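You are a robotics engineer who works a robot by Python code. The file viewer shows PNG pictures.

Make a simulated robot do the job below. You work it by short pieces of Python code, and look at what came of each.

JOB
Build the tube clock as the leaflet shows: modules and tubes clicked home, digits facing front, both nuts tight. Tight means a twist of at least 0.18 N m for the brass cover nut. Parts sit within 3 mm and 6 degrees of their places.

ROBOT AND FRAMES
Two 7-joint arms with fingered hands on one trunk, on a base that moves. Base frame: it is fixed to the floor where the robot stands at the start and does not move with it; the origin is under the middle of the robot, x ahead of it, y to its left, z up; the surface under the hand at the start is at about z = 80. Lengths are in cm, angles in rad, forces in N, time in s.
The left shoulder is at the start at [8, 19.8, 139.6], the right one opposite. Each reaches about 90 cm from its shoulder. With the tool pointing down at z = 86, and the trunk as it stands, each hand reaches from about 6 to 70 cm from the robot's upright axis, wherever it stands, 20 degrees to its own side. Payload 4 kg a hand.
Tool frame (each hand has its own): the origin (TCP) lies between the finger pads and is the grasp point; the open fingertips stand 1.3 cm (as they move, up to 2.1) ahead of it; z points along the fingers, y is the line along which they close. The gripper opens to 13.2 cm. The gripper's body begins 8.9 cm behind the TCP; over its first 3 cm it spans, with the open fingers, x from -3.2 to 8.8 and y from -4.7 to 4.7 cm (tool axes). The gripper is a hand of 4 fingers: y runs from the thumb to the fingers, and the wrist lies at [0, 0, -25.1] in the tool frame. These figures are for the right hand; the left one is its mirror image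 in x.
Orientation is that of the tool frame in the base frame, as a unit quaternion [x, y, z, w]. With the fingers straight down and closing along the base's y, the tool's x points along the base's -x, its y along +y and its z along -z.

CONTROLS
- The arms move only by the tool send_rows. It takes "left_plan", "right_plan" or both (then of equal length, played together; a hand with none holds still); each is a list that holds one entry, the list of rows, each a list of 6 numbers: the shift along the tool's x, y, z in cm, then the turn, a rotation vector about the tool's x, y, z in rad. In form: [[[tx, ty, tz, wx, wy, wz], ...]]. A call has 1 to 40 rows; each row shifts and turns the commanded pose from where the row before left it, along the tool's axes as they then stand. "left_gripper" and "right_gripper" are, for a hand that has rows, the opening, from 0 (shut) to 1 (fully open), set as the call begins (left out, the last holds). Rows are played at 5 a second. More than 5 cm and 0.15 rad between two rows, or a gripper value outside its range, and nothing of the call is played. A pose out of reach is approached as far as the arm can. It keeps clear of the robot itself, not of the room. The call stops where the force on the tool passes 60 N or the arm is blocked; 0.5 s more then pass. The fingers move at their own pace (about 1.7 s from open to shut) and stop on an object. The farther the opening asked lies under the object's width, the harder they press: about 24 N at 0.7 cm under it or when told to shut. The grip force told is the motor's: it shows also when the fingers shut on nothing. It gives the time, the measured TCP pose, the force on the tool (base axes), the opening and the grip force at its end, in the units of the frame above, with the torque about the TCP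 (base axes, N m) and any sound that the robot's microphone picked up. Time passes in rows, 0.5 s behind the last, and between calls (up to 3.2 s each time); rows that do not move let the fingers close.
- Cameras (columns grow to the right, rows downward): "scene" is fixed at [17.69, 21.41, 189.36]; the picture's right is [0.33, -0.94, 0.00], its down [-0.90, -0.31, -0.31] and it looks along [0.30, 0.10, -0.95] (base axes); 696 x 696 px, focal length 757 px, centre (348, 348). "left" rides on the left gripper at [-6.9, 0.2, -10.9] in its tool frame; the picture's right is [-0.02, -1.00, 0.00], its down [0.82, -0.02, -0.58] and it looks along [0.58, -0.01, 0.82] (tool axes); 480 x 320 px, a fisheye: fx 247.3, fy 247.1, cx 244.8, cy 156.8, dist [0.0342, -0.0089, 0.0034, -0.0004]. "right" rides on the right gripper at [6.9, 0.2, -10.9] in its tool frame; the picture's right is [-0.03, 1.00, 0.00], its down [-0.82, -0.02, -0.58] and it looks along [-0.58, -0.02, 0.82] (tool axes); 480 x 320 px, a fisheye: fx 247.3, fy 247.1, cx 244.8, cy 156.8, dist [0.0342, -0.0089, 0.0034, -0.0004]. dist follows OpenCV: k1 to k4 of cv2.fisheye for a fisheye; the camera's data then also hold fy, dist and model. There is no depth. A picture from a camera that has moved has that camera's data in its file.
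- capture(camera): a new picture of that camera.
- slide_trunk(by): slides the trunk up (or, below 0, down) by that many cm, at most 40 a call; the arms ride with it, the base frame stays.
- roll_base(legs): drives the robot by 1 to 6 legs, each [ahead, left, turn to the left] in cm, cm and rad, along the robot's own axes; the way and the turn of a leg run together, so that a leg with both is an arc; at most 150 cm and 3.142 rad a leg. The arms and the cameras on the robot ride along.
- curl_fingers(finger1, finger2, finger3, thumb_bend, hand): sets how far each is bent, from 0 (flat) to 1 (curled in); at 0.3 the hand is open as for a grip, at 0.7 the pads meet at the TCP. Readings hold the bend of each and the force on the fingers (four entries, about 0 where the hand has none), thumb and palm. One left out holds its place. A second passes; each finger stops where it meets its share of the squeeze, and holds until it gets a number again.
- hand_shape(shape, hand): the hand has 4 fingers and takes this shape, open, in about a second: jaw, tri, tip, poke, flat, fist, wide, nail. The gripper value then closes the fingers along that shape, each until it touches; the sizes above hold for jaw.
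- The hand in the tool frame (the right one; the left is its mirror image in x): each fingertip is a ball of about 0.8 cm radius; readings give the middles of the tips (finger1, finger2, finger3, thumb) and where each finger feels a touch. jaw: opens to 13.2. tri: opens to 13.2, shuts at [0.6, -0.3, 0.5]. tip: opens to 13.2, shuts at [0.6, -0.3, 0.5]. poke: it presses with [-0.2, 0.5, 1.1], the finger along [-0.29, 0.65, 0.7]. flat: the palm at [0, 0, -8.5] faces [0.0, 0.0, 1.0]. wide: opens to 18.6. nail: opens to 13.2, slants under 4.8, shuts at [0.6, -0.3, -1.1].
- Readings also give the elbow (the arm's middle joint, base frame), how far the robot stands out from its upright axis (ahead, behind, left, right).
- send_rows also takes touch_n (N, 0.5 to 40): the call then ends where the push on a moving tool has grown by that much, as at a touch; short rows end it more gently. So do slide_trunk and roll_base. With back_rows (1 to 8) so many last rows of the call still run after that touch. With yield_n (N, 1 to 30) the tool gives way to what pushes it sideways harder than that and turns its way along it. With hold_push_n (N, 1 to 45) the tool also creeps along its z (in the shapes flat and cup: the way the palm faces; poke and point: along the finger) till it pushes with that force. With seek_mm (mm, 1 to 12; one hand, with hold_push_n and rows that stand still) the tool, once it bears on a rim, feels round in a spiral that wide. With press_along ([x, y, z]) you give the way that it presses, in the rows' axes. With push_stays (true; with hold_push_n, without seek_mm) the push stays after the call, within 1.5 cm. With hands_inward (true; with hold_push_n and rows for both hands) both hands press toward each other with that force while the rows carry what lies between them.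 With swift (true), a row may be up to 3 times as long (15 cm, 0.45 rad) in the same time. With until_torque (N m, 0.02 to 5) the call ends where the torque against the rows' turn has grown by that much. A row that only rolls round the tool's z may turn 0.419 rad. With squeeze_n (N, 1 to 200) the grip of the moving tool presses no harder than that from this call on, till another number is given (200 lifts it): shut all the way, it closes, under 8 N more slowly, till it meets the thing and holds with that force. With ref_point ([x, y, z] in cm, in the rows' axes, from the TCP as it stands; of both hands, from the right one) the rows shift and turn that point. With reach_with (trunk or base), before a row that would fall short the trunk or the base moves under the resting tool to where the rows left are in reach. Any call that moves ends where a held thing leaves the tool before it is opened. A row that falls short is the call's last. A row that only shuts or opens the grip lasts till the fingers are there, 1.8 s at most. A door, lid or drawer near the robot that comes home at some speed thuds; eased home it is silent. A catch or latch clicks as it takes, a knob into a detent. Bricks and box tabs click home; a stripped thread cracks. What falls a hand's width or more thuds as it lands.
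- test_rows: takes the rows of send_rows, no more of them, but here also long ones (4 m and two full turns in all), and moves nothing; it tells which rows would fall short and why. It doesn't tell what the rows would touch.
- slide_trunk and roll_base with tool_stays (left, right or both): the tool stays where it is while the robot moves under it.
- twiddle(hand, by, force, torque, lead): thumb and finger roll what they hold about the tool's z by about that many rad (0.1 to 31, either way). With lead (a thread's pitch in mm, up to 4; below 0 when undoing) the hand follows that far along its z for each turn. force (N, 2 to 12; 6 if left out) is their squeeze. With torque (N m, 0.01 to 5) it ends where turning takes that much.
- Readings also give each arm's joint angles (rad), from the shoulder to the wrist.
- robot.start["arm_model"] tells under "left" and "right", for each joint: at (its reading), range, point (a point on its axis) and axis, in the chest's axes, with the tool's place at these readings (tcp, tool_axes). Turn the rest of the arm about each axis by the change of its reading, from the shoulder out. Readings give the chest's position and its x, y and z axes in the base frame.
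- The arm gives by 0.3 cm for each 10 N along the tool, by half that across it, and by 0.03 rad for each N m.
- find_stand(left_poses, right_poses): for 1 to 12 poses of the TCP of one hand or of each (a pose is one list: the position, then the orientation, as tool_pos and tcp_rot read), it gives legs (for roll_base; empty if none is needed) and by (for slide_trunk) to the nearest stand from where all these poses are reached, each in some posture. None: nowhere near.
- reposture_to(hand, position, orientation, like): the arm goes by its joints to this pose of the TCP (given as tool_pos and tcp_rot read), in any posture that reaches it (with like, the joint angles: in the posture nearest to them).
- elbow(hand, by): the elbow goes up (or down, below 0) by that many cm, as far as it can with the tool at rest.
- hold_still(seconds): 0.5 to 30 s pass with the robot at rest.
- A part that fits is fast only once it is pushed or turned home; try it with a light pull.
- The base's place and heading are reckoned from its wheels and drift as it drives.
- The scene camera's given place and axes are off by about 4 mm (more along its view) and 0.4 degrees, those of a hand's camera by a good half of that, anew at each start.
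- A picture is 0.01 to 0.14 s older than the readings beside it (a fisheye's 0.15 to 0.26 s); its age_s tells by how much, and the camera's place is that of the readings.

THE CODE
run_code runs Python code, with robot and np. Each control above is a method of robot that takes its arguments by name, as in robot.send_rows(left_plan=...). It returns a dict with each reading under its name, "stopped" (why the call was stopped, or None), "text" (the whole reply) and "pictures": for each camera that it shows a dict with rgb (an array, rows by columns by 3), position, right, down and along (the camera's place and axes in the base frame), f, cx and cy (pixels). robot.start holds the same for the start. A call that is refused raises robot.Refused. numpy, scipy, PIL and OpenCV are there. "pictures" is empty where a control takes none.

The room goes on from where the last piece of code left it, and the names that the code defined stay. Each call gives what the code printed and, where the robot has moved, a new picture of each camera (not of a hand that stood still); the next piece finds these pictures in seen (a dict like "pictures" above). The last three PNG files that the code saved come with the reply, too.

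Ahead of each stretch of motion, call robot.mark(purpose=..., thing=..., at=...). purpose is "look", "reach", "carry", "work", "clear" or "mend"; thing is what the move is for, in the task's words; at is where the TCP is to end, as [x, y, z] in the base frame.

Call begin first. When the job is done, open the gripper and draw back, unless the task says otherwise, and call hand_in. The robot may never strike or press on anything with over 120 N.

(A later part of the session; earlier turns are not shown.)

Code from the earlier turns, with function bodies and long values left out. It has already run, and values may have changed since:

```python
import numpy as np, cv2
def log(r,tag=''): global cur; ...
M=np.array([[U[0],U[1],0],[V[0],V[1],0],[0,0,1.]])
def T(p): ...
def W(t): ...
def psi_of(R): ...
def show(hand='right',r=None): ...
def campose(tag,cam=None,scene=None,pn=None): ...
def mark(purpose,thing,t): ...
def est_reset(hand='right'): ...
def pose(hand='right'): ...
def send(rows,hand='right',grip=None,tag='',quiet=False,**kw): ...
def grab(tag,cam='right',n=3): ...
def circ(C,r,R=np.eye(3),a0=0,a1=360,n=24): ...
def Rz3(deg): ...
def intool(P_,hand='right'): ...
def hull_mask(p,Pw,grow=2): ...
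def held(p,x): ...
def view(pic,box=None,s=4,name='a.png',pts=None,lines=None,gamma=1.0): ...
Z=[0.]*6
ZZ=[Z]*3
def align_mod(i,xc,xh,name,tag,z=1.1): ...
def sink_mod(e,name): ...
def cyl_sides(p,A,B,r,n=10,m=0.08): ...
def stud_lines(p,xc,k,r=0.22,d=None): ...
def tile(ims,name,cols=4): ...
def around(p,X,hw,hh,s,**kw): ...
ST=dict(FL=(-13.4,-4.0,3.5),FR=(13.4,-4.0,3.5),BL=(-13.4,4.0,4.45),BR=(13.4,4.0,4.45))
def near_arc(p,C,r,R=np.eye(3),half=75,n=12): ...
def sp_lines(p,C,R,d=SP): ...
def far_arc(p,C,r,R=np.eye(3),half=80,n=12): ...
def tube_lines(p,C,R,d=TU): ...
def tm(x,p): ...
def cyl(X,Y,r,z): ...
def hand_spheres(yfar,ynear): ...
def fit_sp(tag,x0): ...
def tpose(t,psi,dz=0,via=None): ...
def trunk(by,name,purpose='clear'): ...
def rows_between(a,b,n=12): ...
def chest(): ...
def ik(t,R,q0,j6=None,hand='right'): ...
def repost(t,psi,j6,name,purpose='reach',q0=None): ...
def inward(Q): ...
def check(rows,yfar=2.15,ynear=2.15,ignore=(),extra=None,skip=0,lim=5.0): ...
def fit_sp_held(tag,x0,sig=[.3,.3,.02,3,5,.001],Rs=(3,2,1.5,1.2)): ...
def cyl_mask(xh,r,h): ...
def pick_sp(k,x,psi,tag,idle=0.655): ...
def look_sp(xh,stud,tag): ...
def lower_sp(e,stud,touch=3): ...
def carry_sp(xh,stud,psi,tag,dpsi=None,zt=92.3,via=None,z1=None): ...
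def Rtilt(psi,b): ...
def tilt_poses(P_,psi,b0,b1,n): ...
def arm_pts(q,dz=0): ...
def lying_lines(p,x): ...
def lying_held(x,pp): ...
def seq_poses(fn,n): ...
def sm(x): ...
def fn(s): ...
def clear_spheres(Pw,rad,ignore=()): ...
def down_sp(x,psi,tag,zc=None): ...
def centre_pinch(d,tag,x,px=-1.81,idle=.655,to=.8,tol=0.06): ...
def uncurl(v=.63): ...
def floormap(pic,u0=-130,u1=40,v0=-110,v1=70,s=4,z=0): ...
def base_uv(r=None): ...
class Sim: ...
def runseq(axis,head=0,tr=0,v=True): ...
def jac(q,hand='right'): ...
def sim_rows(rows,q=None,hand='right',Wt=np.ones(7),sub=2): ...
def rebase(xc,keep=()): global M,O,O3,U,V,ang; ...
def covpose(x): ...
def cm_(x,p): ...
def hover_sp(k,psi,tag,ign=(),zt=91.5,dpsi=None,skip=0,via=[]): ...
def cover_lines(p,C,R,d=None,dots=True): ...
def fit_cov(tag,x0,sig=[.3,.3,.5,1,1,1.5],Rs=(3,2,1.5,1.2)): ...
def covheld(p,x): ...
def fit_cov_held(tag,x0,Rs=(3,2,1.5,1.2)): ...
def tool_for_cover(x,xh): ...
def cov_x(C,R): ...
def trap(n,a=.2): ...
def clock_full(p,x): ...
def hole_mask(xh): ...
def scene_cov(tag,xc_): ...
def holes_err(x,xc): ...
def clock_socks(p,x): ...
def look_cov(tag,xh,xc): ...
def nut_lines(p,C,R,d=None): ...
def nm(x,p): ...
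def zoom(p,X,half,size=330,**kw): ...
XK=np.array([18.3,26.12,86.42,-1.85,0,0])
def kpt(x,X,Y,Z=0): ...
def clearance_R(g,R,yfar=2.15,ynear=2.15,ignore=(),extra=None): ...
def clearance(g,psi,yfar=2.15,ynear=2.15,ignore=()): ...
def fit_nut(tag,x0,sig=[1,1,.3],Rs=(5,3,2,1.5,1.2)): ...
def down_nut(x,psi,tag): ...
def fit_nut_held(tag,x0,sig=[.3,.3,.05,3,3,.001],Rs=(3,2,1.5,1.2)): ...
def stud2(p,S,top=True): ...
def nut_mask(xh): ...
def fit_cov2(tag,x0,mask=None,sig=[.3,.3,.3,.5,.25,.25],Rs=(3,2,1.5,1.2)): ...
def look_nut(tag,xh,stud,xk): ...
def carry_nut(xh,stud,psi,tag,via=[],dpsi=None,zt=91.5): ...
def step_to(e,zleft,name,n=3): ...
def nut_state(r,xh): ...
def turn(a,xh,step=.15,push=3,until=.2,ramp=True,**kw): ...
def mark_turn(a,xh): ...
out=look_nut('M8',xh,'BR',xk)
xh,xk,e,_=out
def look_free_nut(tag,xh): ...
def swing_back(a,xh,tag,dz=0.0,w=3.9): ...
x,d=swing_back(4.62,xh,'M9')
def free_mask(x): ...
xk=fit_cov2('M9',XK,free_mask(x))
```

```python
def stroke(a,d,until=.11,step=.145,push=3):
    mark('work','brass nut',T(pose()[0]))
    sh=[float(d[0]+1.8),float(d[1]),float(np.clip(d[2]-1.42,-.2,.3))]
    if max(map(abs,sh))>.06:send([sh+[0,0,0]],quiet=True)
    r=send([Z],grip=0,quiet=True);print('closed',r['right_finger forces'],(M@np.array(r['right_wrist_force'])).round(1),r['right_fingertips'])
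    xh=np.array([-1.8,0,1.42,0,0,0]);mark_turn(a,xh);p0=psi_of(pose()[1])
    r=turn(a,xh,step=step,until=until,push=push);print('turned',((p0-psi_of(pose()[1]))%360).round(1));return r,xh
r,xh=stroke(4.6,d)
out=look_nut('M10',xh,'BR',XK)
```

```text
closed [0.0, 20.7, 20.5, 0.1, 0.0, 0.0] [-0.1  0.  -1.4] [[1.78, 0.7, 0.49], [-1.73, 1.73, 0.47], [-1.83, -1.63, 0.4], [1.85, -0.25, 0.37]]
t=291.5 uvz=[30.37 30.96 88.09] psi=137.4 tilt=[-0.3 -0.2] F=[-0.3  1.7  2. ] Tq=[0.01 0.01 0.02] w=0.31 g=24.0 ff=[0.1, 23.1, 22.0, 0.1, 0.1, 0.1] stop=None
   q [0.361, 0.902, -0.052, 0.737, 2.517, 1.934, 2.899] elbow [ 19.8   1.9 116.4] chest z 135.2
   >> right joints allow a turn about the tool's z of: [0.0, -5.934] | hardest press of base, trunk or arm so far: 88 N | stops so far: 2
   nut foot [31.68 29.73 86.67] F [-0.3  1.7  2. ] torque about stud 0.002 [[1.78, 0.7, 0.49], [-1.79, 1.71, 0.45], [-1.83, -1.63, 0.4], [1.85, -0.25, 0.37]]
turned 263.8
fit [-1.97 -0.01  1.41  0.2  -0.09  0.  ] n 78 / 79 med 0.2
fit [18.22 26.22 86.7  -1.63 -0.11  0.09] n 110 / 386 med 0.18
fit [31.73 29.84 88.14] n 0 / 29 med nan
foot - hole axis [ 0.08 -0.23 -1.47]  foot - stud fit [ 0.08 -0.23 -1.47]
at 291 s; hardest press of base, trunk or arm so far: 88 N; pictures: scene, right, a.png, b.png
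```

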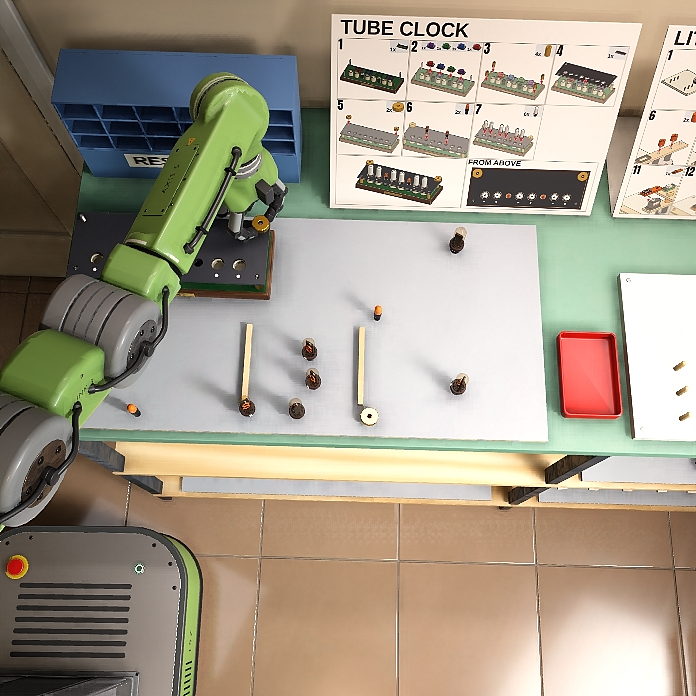

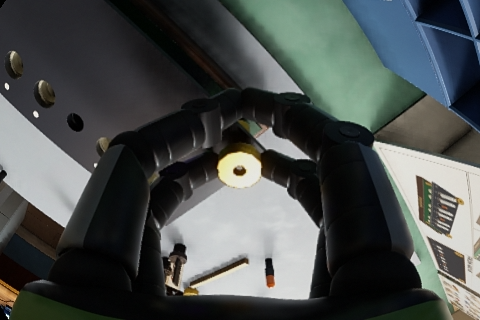

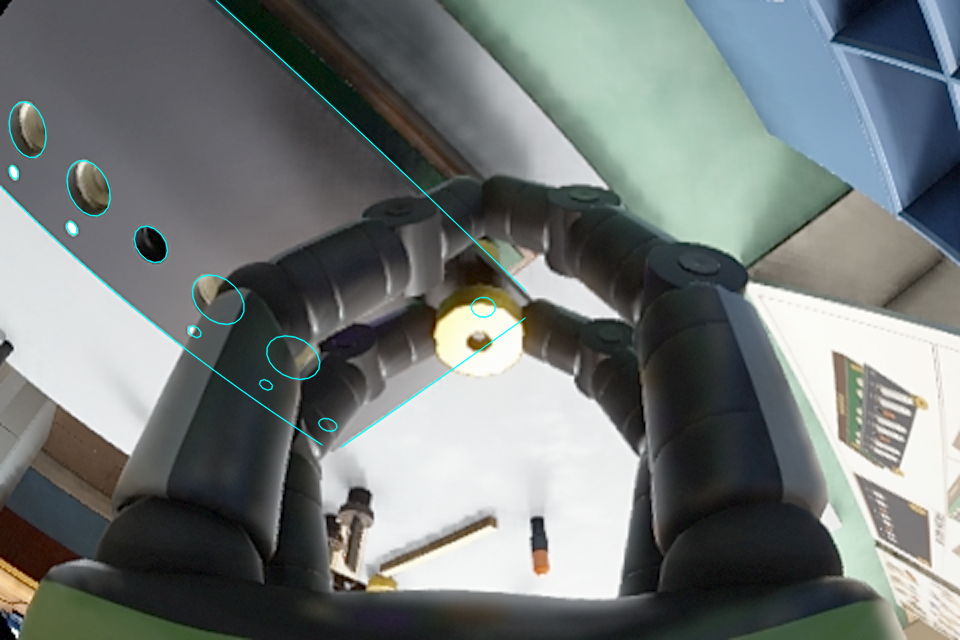

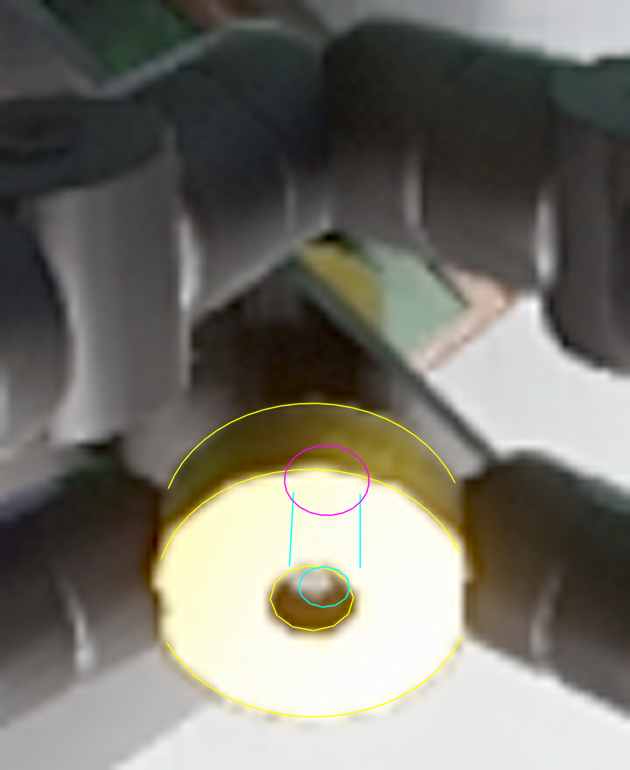

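```python
xh=out[0];xh[0]=-1.9
x,d=swing_back(4.6,xh,'M11')
xk=fit_cov2('M11',XK,free_mask(x));print('foot above cover',(x-kpt(xk,13.4,4)).round(2))
tile([zoom(campose(t),W(x+[0,0,1]),2.2,500,gamma=.7) for t in('M9','M11')],'c.png',2)
if abs(d[0]+1.8)<.5 and abs(d[1])<.5:
    r,xh=stroke(4.6,d)
    grab('M12');view(campose('M12'),(195,85,285,195),7,'b.png',gamma=.6)
```

```text
t=296.8 uvz=[33.43 30.99 87.86] psi=41.3 tilt=[-0.1   0.06] F=[0.4 0.6 0.1] Tq=[-0.05  0.02 -0.03] w=3.8 g=0.0 ff=[0.0, 0.0, 0.0, 0.0, 0.1, 0.0] stop=None
   q [0.407, 0.922, 0.145, 0.396, 2.602, 1.758, -1.669] elbow [ 21.7   3.1 119.9] chest z 135.2
   >> right joints allow a turn about the tool's z of: [4.712, -1.396] | hardest press of base, trunk or arm so far: 88 N | stops so far: 2
fit [31.82 29.67 86.71] n 75 / 79 med 0.24
nut foot in tool [-2.08 -0.07  1.15]
fit [18.36 26.16 86.45 -1.88  0.01 -0.09] n 133 / 386 med 0.17
foot above cover [-0.06 -0.04  0.23]
closed [0.1, 19.7, 20.4, 0.0, 0.0, 0.1] [-1.  0. -2.] [[1.86, 0.46, 0.36], [-1.75, 1.77, 0.46], [-1.84, -1.62, 0.39], [1.78, -0.49, 0.3]]
t=309.9 uvz=[30.49 30.93 87.82] psi=137.6 tilt=[-0.02 -0.36] F=[ 1.5 -0.4  2.3] Tq=[-0.05 -0.07  0.09] w=0.79 g=23.9 ff=[0.0, 23.0, 21.6, 0.1, 0.0, 0.1] stop=None
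   q [0.36, 0.894, -0.033, 0.721, 2.515, 1.929, 2.902] elbow [ 19.9   1.9 116.4] chest z 135.26
   >> right joints allow a turn about the tool's z of: [0.0, -5.934] | hardest press of base, trunk or arm so far: 88 N | stops so far: 2
   nut foot [31.82 29.7  86.41] F [ 1.5 -0.4  2.3] torque about stud 0.077 [[1.86, 0.46, 0.36], [-1.75, 1.77, 0.46], [-1.84, -1.62, 0.39], [1.78, -0.49, 0.3]]
turned 263.7
at 311 s; hardest press of base, trunk or arm so far: 88 N; pictures: scene, right, c.png, b.png
```

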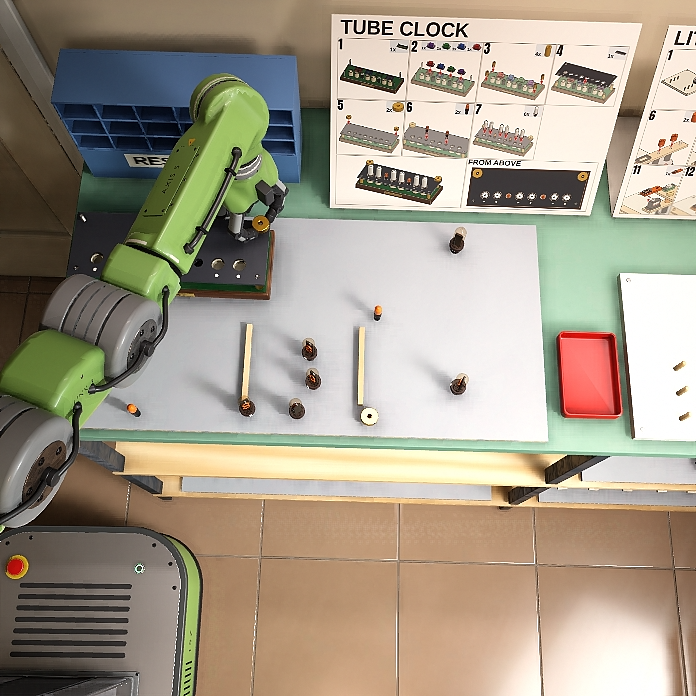

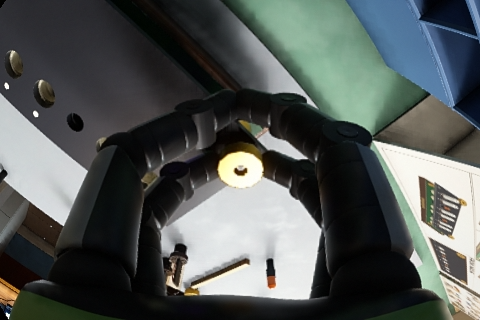

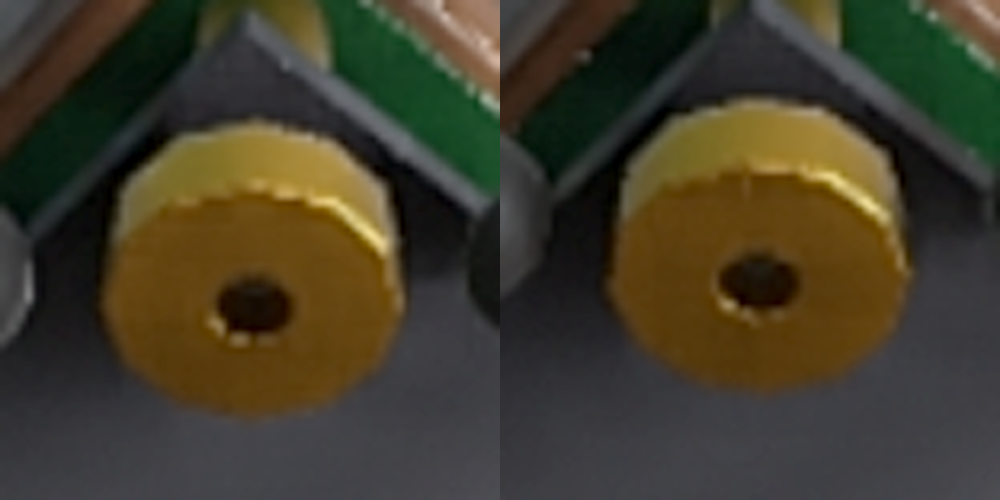

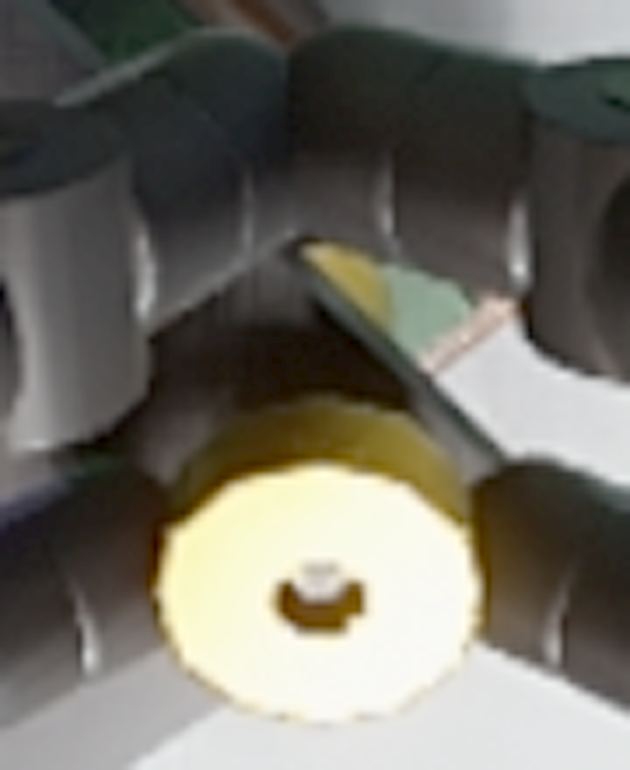

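```python
c=robot.capture(camera='right');print([k for k in c if k!='pictures'][:40])
r=log(robot.hold_still(seconds=0.5));nut_state(r,[-1.9,0,1.4]);print(r['text'])
```

```text
['stopped', 'text', 'taken']
   nut foot [31.9  29.63 86.42] F [1.7 0.4 3.1] torque about stud 0.022 [[1.86, 0.46, 0.36], [-1.75, 1.77, 0.46], [-1.84, -1.62, 0.39], [1.78, -0.49, 0.3]]
clock: 313.2
left_tool_pos: [14.0, 118.57, 97.95]
left_tcp_rot: [-0.156, 0.988, 0.001, 0.0]
left_wrist_force: [-0.1, 0.5, 0.3]
left_mean force: [0.28, 0.44, -0.01]
left_torque: [0.01, 0.0, 0.0]
left_width: 13.18
left_gripper_force: 0.1
left_shape: jaw
left_bend: [0.3, 0.3, 0.3, 0.3]
left_finger forces: [0.0, 0.0, 0.0, 0.0, 0.1, 0.0]
left_fingertips: [[-1.77, 7.34, 0.5], [1.69, 7.44, 0.45], [1.86, -7.34, 0.52], [-1.73, -7.47, 0.43]]
left_joint angles: [0.613, -0.668, 1.506, 1.173, 1.138, -2.688, 2.096]
left_elbow: [-3.84, 95.32, 113.55]
right_tool_pos: [64.58, 51.43, 87.81]
right_tcp_rot: [0.842, 0.54, -0.003, -0.001]
right_wrist_force: [0.9, -1.5, 3.1]
right_mean force: [0.63, -1.87, 2.86]
right_torque: [-0.08, 0.01, 0.05]
right_width: 0.79
right_gripper_force: 24.3
right_shape: jaw
right_bend: [0.72, 0.65, 0.66, 0.71]
right_finger forces: [0.1, 23.1, 21.5, 0.0, 0.0, 0.1]
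right_fingertips: [[1.86, 0.46, 0.36], [-1.75, 1.77, 0.46], [-1.84, -1.62, 0.39], [1.78, -0.49, 0.3]]
right_touch: [-, [-1.93, 1.28, 0.37], [-1.78, -1.11, 0.36], -]
right_joint angles: [0.36, 0.892, -0.033, 0.721, 2.515, 1.929, 2.902]
right_elbow: [33.74, 52.71, 116.39]
trunk travel left (down, up): [-76.2, 7.8]
robot x, y, heading: [-8.28, 70.75, 0.314]
stands out: [70.5, 27.5, 47.4, 46.4]
chest position: [-7.76, 70.45, 135.26]
chest axes: [[0.9512, 0.3084, -0.0021], [-0.3084, 0.9512, 0.0003], [0.0021, 0.0003, 1.0]]
hardest press of base, trunk or arm so far: 88 N
stops so far: 2
at 313 s; hardest press of base, trunk or arm so far: 88 N; pictures: scene
```

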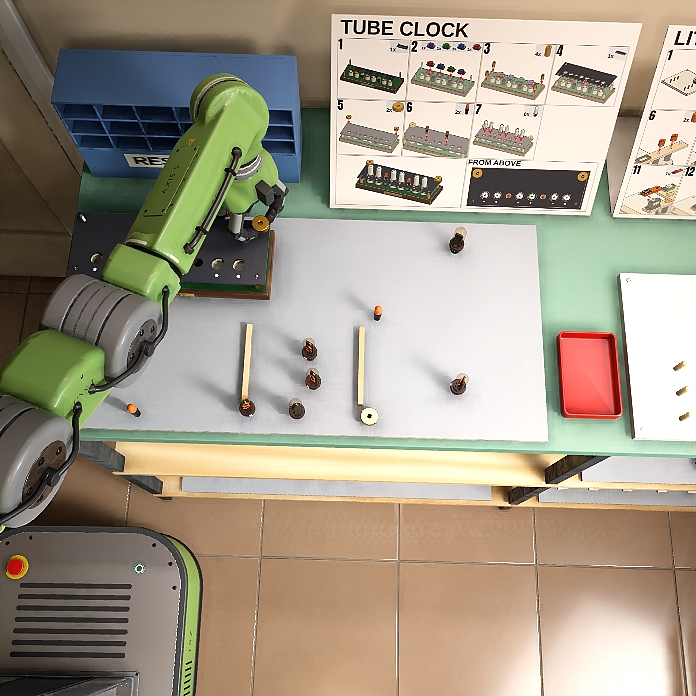

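```python
def stroke(a,d,until=.11,step=.145,push=3,zf=1.52):
    mark('work','brass nut',T(pose()[0]))
    sh=[float(d[0]+1.8),float(d[1]),float(np.clip(d[2]-zf,-.3,.3))]
    if max(map(abs,sh))>.06:send([sh+[0,0,0]],quiet=True)
    r=send([Z],grip=0,quiet=True);print('closed',r['right_finger forces'],(M@np.array(r['right_wrist_force'])).round(1),r['right_fingertips'])
    xh=np.array([-1.8,0,zf,0,0,0]);mark_turn(a,xh);p0=psi_of(pose()[1])
    r=turn(a,xh,step=step,until=until,push=push);print('turned',((p0-psi_of(pose()[1]))%360).round(1));return r,xh
xh=np.array([-1.88,0.05,1.35,0,0,0])
x,d=swing_back(4.6,xh,'M13')
xk=fit_cov2('M13',XK,free_mask(x));print('foot above cover',(x-kpt(xk,13.4,4)).round(2))
tile([zoom(campose(t),W(x+[0,0,1]),2.2,500,gamma=.7) for t in('M11','M13')],'c.png',2)
if abs(d[0]+1.8)<.5 and abs(d[1])<.5:
    r,xh=stroke(4.6,d)
    grab('M14');view(campose('M14'),(195,85,285,195),7,'b.png',gamma=.6)
```

```text
t=318.9 uvz=[33.17 30.83 87.68] psi=41.3 tilt=[-0.25  0.03] F=[-0.3 -0.1  0.2] Tq=[ 0.    0.   -0.02] w=3.79 g=0.0 ff=[0.1, 0.1, 0.1, 0.0, 0.0, 0.0] stop=None
   q [0.405, 0.911, 0.168, 0.377, 2.608, 1.752, -1.663] elbow [ 21.6   2.9 120.2] chest z 135.26
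   >> right joints allow a turn about the tool's z of: [4.538, -1.396] | hardest press of base, trunk or arm so far: 88 N | stops so far: 2
fit [31.67 29.64 86.61] n 76 / 79 med 0.24
nut foot in tool [-1.91 -0.09  1.08]
fit [18.33 26.18 86.49 -1.81  0.01 -0.09] n 130 / 386 med 0.17
foot above cover [-0.18 -0.12  0.1 ]
closed [0.0, 20.3, 19.9, 0.0, 0.0, 0.0] [-0.2 -0.  -1.8] [[1.81, 0.67, 0.56], [-1.76, 1.62, 0.52], [-1.73, -1.71, 0.45], [2.0, -0.34, 0.44]]
t=329.2 uvz=[30.36 30.98 87.83] psi=137.3 tilt=[0. 0.] F=[ 1.9 -0.1  3.3] Tq=[-0.01 -0.1   0.05] w=0.47 g=23.5 ff=[0.0, 24.5, 21.6, 0.1, 0.1, 0.0] stop=None
   q [0.358, 0.885, -0.024, 0.721, 2.519, 1.923, 2.911] elbow [ 19.5   2.2 116.7] chest z 135.12
   >> right joints allow a turn about the tool's z of: [0.0, -5.934] | hardest press of base, trunk or arm so far: 88 N | stops so far: 2
   nut foot [31.69 29.76 86.31] F [ 1.9 -0.1  3.3] torque about stud 0.028 [[1.74, 0.6, 0.37], [-1.8, 1.76, 0.37], [-1.77, -1.57, 0.47], [2.0, -0.34, 0.44]]
turned 263.9
at 329 s; hardest press of base, trunk or arm so far: 88 N; pictures: scene, right, c.png, b.png
```

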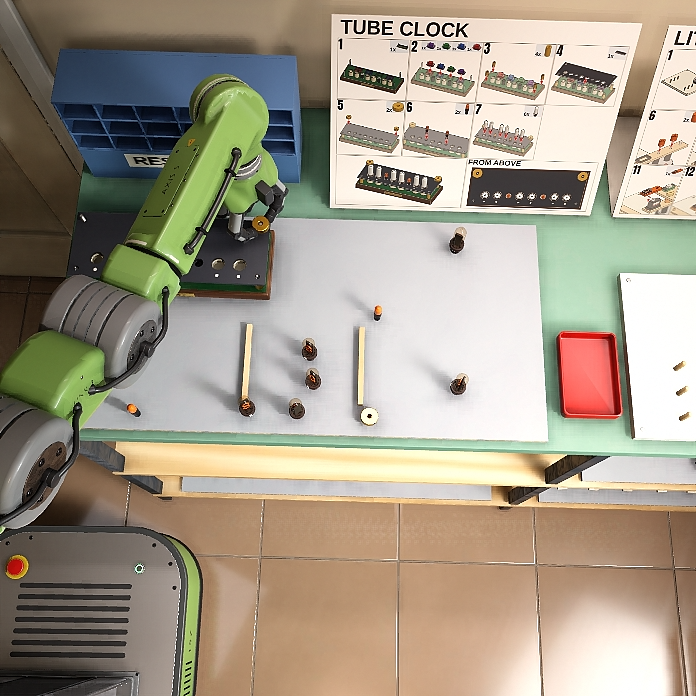

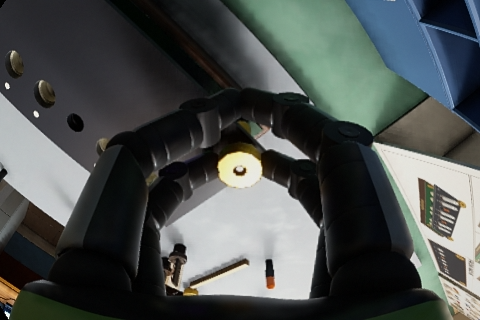

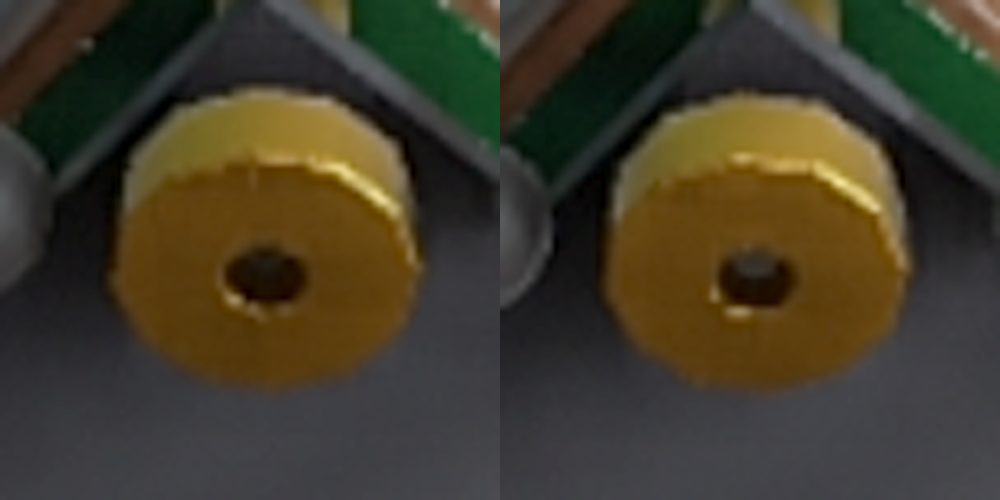

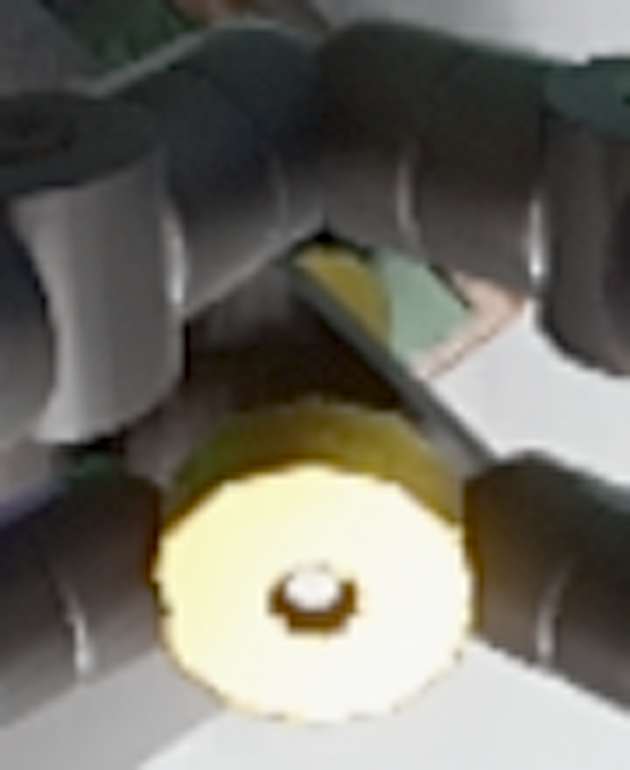

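```python
def cycle(tag,stud,a_back=4.6,a=4.6,xr=-1.88):
    xh=np.array([xr,0.0,1.4,0,0,0])
    x,d=swing_back(a_back,xh,tag);X,Y,_=ST[stud]
    xk=fit_cov2(tag,XK,free_mask(x));print('foot above cover',(x-kpt(xk,X,Y)).round(2))
    if abs(d[0]+1.8)<.5 and abs(d[1])<.5:
        r,xh=stroke(a,d)
        grab(tag+'e');tile([zoom(campose(tag),W(x+[0,0,1]),2.2,500,gamma=.7),zoom(campose(tag+'e'),W(x+[0,0,1]),2.2,500,gamma=.7)],'b.png',2);return r
r=cycle('M15','BR')
```

```text
t=334.9 uvz=[33.24 30.79 87.6 ] psi=41.0 tilt=[-0.25  0.03] F=[-0.1 -0.9  0.2] Tq=[ 0.02 -0.02  0.  ] w=4.02 g=0.1 ff=[0.1, 0.0, 0.1, 0.0, 0.0, 0.1] stop=None
   q [0.405, 0.913, 0.169, 0.367, 2.609, 1.744, -1.653] elbow [ 21.8   2.9 120.4] chest z 135.12
   >> right joints allow a turn about the tool's z of: [4.538, -1.396] | hardest press of base, trunk or arm so far: 88 N | stops so far: 2
fit [31.73 29.54 86.52] n 75 / 79 med 0.24
nut foot in tool [-1.96 -0.05  1.09]
fit [18.35 25.96 86.47 -1.7   0.03 -0.06] n 129 / 386 med 0.15
foot above cover [-0.14 -0.02  0.03]
closed [0.0, 19.1, 20.4, 0.0, 0.1, 0.0] [-0.9  1.  -0.9] [[1.76, 0.59, 0.56], [-1.82, 1.69, 0.38], [-1.84, -1.74, 0.48], [1.94, -0.42, 0.35]]
t=345.6 uvz=[30.38 30.84 87.81] psi=137.3 tilt=[-0.16 -0.28] F=[1.  0.1 2.3] Tq=[-0.05 -0.02  0.02] w=0.45 g=24.1 ff=[0.1, 22.0, 21.7, 0.1, 0.1, 0.0] stop=None
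   q [0.36, 0.89, -0.023, 0.709, 2.52, 1.923, 2.906] elbow [ 19.9   2.3 116.3] chest z 135.19
   >> right joints allow a turn about the tool's z of: [0.0, -5.934] | hardest press of base, trunk or arm so far: 88 N | stops so far: 2
   nut foot [31.7  29.61 86.29] F [1.  0.1 2.3] torque about stud 0.007 [[1.76, 0.49, 0.51], [-1.85, 1.79, 0.36], [-1.83, -1.52, 0.38], [1.94, -0.42, 0.35]]
turned 263.7
at 346 s; hardest press of base, trunk or arm so far: 88 N; pictures: scene, b.png
```

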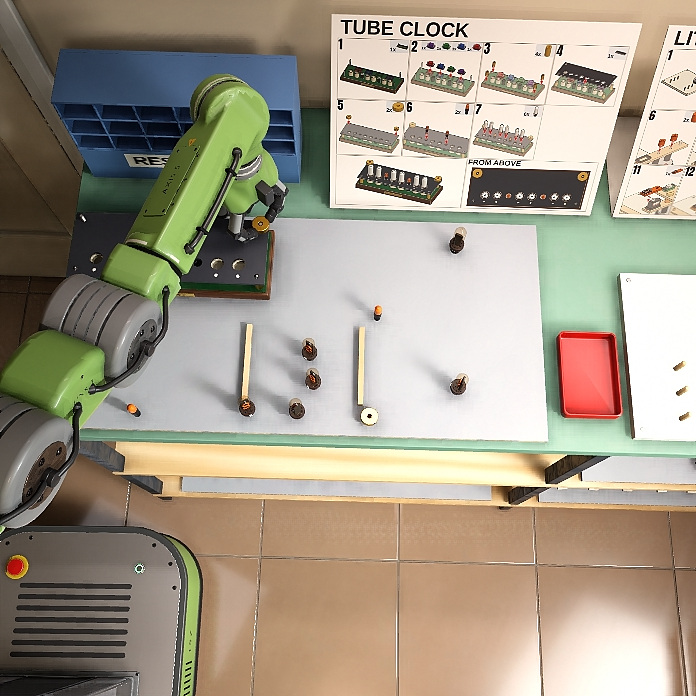

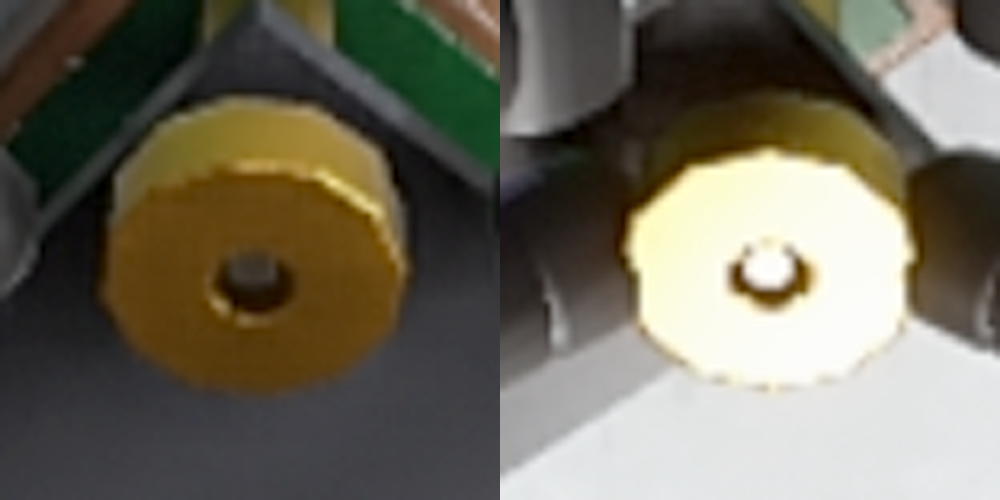

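```python
r=cycle('M16','BR')
```

```text
t=350.9 uvz=[33.24 30.77 87.86] psi=41.0 tilt=[-0.19 -0.29] F=[-0.8 -0.2  0.8] Tq=[ 0.01  0.03 -0.01] w=3.95 g=0.1 ff=[0.1, 0.0, 0.0, 0.1, 0.0, 0.0] stop=None
   q [0.403, 0.906, 0.182, 0.368, 2.602, 1.754, -1.656] elbow [ 21.3   2.8 120.1] chest z 135.19
   >> right joints allow a turn about the tool's z of: [4.712, -1.396] | hardest press of base, trunk or arm so far: 88 N | stops so far: 2
fit [31.78 29.6  86.64] n 70 / 79 med 0.19
nut foot in tool [-1.86 -0.07  1.23]
fit [18.43 26.02 86.66 -1.68 -0.01 -0.03] n 129 / 386 med 0.14
foot above cover [-0.16 -0.03 -0.03]
closed [0.0, 19.7, 19.7, 0.0, 0.0, 0.1] [-2.7 -2.3 -1.5] [[1.86, 0.4, 0.43], [-1.79, 1.69, 0.4], [-1.82, -1.75, 0.41], [1.9, -0.5, 0.42]]
t=364.4 uvz=[30.65 30.59 87.79] psi=138.3 tilt=[ 0.23 -0.41] F=[ 2.3 -4.2  0.6] Tq=[-0.06 -0.01  0.06] w=0.73 g=23.4 ff=[0.1, 19.8, 23.3, 0.1, 0.0, 0.1] stop=stopped in row 34 (right hand): the torque grew by the amount asked; the commanded pose is now the measured one
   q [0.363, 0.883, -0.017, 0.712, 2.513, 1.927, 2.887] elbow [ 20.    2.1 116.6] chest z 135.19
   >> right joints allow a turn about the tool's z of: [0.0, -5.934] | hardest press of base, trunk or arm so far: 88 N | stops so far: 2 | stopped in row 34 (right hand): the torque grew by the amount asked; the commanded pose is now the measured one
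   nut foot [32.   29.38 86.28] F [ 2.3 -4.2  0.6] torque about stud 0.089 [[1.86, 0.4, 0.43], [-1.8, 1.64, 0.38], [-1.82, -1.62, 0.42], [1.9, -0.5, 0.42]]
turned 262.6
at 365 s; hardest press of base, trunk or arm so far: 88 N; pictures: scene, right, b.png
```

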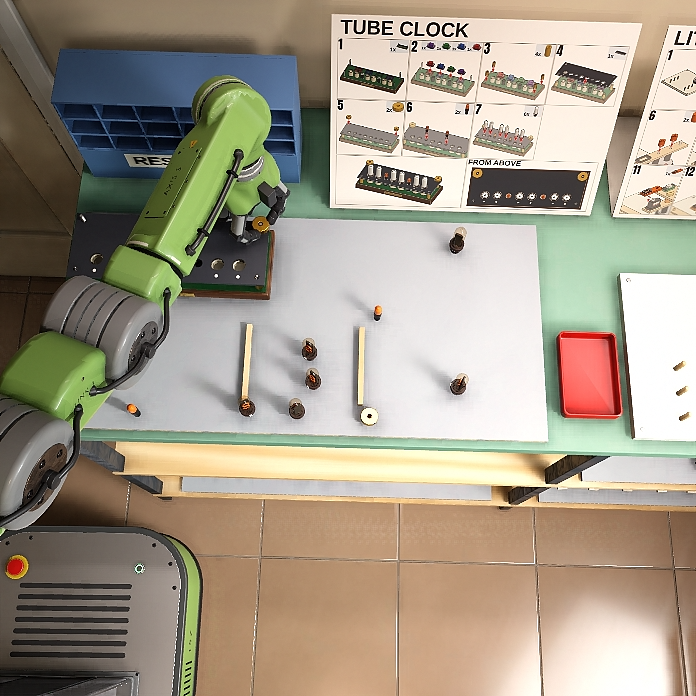

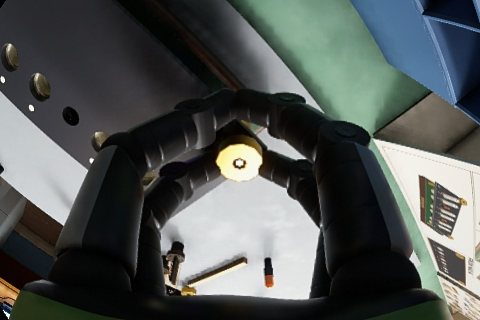

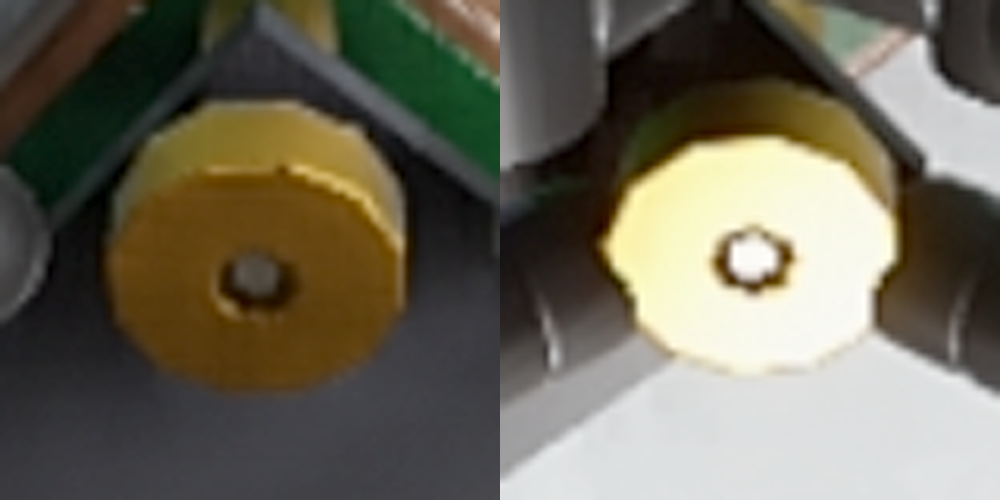

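```python
grab('M17');xh,m=fit_nut_held('M17',[-1.6,0,1.3,0,0,0],sig=[.3,.3,.1,1,1,.001])
xh=np.array([xh[0],xh[1],1.35,0,0,0])
x,d=swing_back(2.4,xh,'M18')
xk=fit_cov2('M18',XK,free_mask(x));print('foot above cover',(x-kpt(xk,13.4,4)).round(2))
def regrip(d,zf=1.5):
    mark('work','brass nut',T(pose()[0]))
    sh=[float(d[0]+1.8),float(d[1]),float(np.clip(d[2]-zf,-.3,.3))]
    if max(map(abs,sh))>.06:send([sh+[0,0,0]],quiet=True)
    r=send([Z],grip=0,quiet=True);print('closed',r['right_finger forces']);nut_state(r,[-1.8,0,zf])
if abs(d[0]+1.8)<.5 and abs(d[1])<.5:
    regrip(d);xh=np.array([-1.8,0,1.5,0,0,0]);mark_turn(1.0,xh);p0=psi_of(pose()[1])
    r=turn(1.0,xh,step=.04,until=.17,push=None,ramp=False);print('turned',((p0-psi_of(pose()[1]))%360).round(1))
    grab('M19');view(campose('M19'),(195,85,285,195),7,'b.png',gamma=.6)
```

```text
fit [-1.41  0.02  1.36 -0.14 -0.44  0.  ] n 75 / 79 med 0.21
t=372.1 uvz=[31.67 28.29 87.94] psi=-84.6 tilt=[-0.14 -0.22] F=[0.7 1.2 2.2] Tq=[-0.02  0.03 -0.03] w=3.85 g=0.1 ff=[1.6, 0.7, 0.0, 0.0, 0.1, 0.0] stop=None
   q [0.396, 0.681, 0.237, 0.716, 2.478, 2.005, 0.417] elbow [ 20.   -0.2 115. ] chest z 135.19
   >> right joints allow a turn about the tool's z of: [2.618, -3.491] | hardest press of base, trunk or arm so far: 88 N | stops so far: 2
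fit [31.76 29.68 86.59] n 72 / 79 med 0.23
nut foot in tool [-1.37 -0.23  1.34]
fit [18.26 26.05 86.55 -1.71 -0.08 -0.19] n 150 / 386 med 0.17
foot above cover [-0.02  0.03  0.  ]
closed [0.0, 20.1, 19.9, 0.1, 0.0, 0.1]
   nut foot [31.81 29.74 86.53] F [-0.3 -0.9 -1.8] torque about stud -0.116 [[1.78, 0.62, 0.35], [-1.77, 1.83, 0.42], [-1.8, -1.68, 0.4], [1.95, -0.29, 0.4]]
t=383.4 uvz=[31.07 28.19 87.81] psi=-116.9 tilt=[ 0.23 -0.34] F=[-1.4  0.9  0.3] Tq=[-0.02  0.02  0.14] w=0.62 g=24.2 ff=[0.1, 21.6, 20.5, 0.1, 0.0, 0.0] stop=stopped in row 15 (right hand): the torque grew by the amount asked; the commanded pose is now the measured one
   q [0.386, 0.67, 0.208, 0.778, 2.456, 2.037, 0.977] elbow [ 19.4  -0.8 114.2] chest z 135.27
   >> right joints allow a turn about the tool's z of: [1.92, -4.014] | hardest press of base, trunk or arm so far: 88 N | stops so far: 2 | stopped in row 15 (right hand): the torque grew by the amount asked; the commanded pose is now the measured one
   nut foot [31.89 29.79 86.3 ] F [-1.4  0.9  0.3] torque about stud 0.11 [[1.78, 0.62, 0.35], [-1.77, 1.83, 0.42], [-1.82, -1.59, 0.42], [1.95, -0.29, 0.4]]
turned 32.3
at 383 s; hardest press of base, trunk or arm so far: 88 N; pictures: scene, right, b.png
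```

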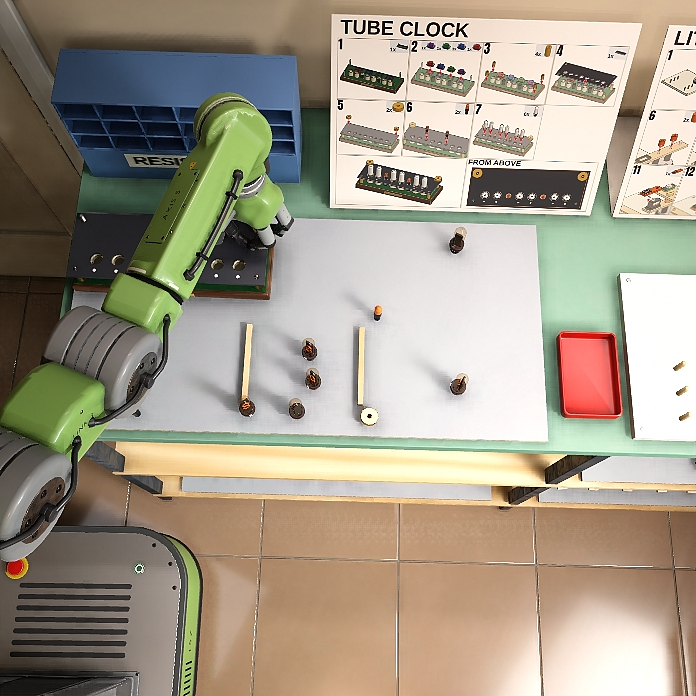

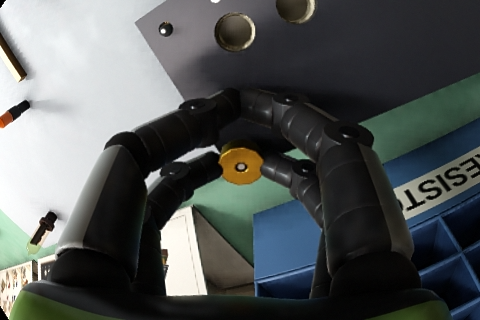

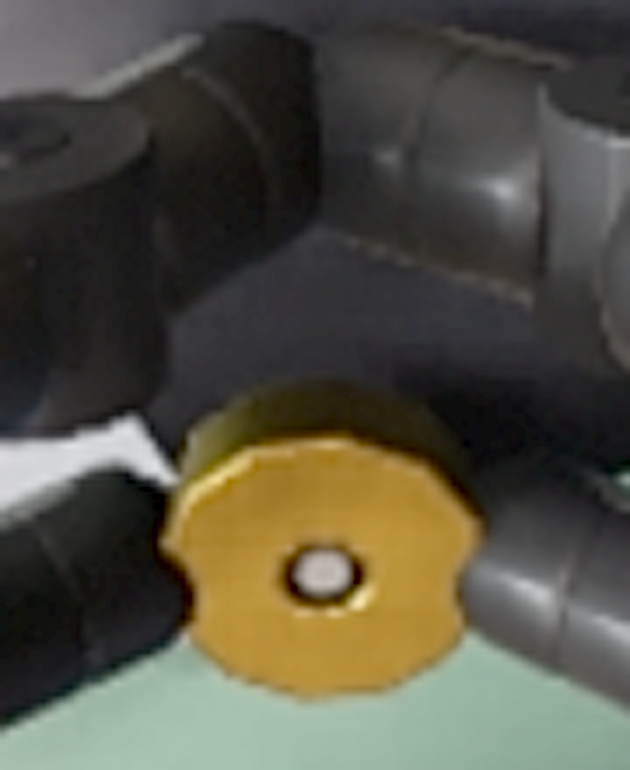

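```python
xh,m=fit_nut_held('M19',[-1.75,0,1.45,0,0,0],sig=[.3,.3,.1,1,1,.001]);xh=np.array([xh[0],xh[1],1.45,0,0,0])
mark_turn(.6,xh);p0=psi_of(pose()[1])
r=turn(1.2,xh,step=.035,until=.15,push=None,ramp=False);print('turned',((p0-psi_of(pose()[1]))%360).round(1))
grab('M20');view(campose('M20'),(195,85,285,195),7,'b.png',gamma=.6)
```

```text
fit [-1.71  0.09  1.36 -0.07  0.84  0.  ] n 75 / 79 med 0.2
t=390.8 uvz=[30.34 28.76 87.95] psi=-153.3 tilt=[-0.16 -0.01] F=[ 0.9 -1.1 -0.3] Tq=[ 0.   -0.03  0.23] w=0.56 g=23.9 ff=[0.0, 21.7, 23.1, 0.0, 0.1, 0.0] stop=stopped in row 21 (right hand): the torque grew by the amount asked; the commanded pose is now the measured one
   q [0.368, 0.71, 0.145, 0.798, 2.464, 2.032, 1.634] elbow [ 19.3  -0.  114.2] chest z 135.27
   >> right joints allow a turn about the tool's z of: [1.222, -4.712] | hardest press of base, trunk or arm so far: 88 N | stops so far: 2 | stopped in row 21 (right hand): the torque grew by the amount asked; the commanded pose is now the measured one
   nut foot [31.82 29.61 86.5 ] F [ 0.9 -1.1 -0.3] torque about stud 0.254 [[1.74, 0.49, 0.41], [-1.77, 1.64, 0.38], [-1.74, -1.31, 0.29], [1.96, -0.18, 0.31]]
turned 36.4
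at 391 s; hardest press of base, trunk or arm so far: 88 N; pictures: scene, right, b.png
```

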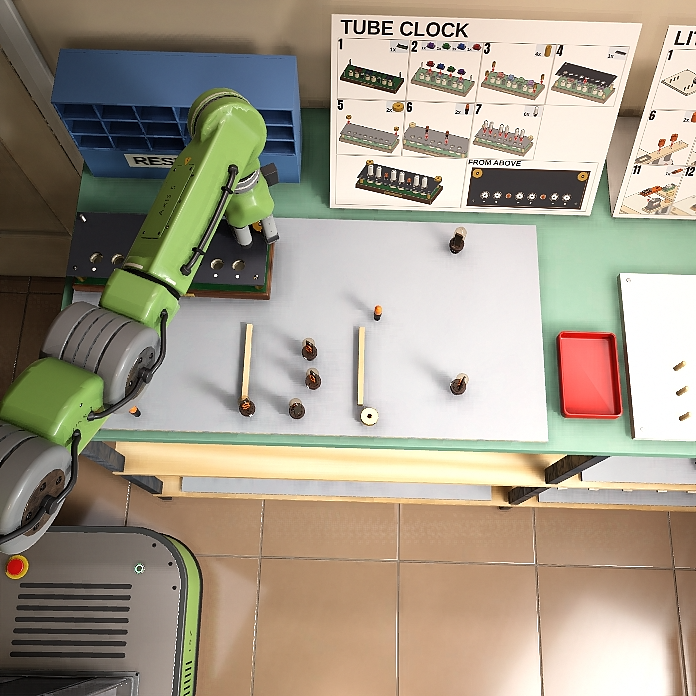

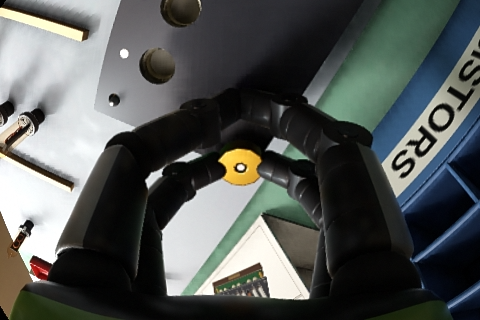

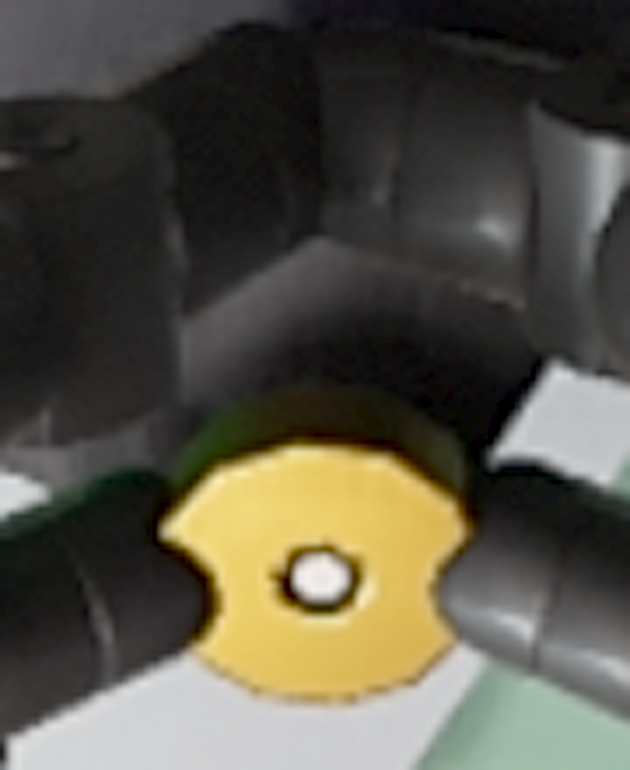

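```python
for i in range(2):
    r=log(robot.hold_still(seconds=0.5));nut_state(r,[-1.75,0.05,1.45]);print(r['right_torque'],r['right_mean force'],r['right_finger forces'],r['right_touch'])
```

```text
nut foot [31.86 29.59 86.5 ] F [ 2.8 -0.7 -0.3] torque about stud 0.204 [[1.74, 0.49, 0.41], [-1.77, 1.64, 0.38], [-1.74, -1.31, 0.29], [1.96, -0.18, 0.31]]
[0.01, 0.01, 0.17] [-0.14, -2.43, 0.11] [0.0, 21.3, 23.4, 0.0, 0.1, 0.0] [None, [-1.91, 1.3, 0.44], [-1.75, -1.02, 0.27], None]
   nut foot [31.86 29.59 86.5 ] F [ 2.6 -1.1 -0.4] torque about stud 0.229 [[1.74, 0.49, 0.41], [-1.77, 1.64, 0.38], [-1.74, -1.31, 0.29], [1.96, -0.18, 0.31]]
[-0.02, 0.0, 0.19] [-0.35, -2.67, -0.05] [0.1, 21.4, 23.4, 0.0, 0.1, 0.0] [None, [-1.83, 1.33, 0.37], [-1.71, -1.12, 0.28], None]
at 392 s; hardest press of base, trunk or arm so far: 88 N; pictures: scene
```

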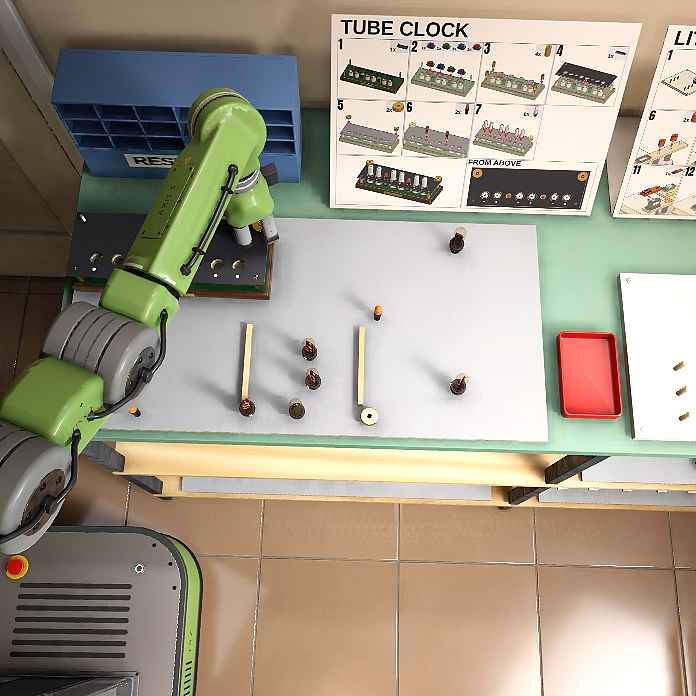

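```python
mark_turn(.3,xh);p0=psi_of(pose()[1])
r=turn(.32,xh,step=.035,until=.13,push=None,ramp=False);print('turned',((p0-psi_of(pose()[1]))%360).round(1))
grab('M21');tile([view(campose(t),(205,130,275,195),8,None,gamma=.6) for t in('M19','M20','M21')],'b.png',3)
```

```text
t=394.0 uvz=[30.44 29.31 87.9 ] psi=-171.9 tilt=[-0.06  0.25] F=[ 8.5  2.2 -0.4] Tq=[-0.    0.02  0.21] w=0.52 g=23.9 ff=[0.0, 17.7, 21.4, 0.0, 0.0, 0.0] stop=None
   q [0.367, 0.744, 0.108, 0.794, 2.475, 2.011, 1.97] elbow [ 19.2   0.1 114.5] chest z 135.28
   >> right joints allow a turn about the tool's z of: [1.047, -5.061] | hardest press of base, trunk or arm so far: 88 N | stops so far: 2
   nut foot [32.12 29.64 86.45] F [ 8.5  2.2 -0.4] torque about stud 0.201 [[1.74, 0.49, 0.41], [-1.73, 1.4, 0.27], [-1.74, -1.31, 0.29], [1.96, -0.18, 0.31]]
turned 18.6
at 394 s; hardest press of base, trunk or arm so far: 88 N; pictures: scene, right, b.png
```

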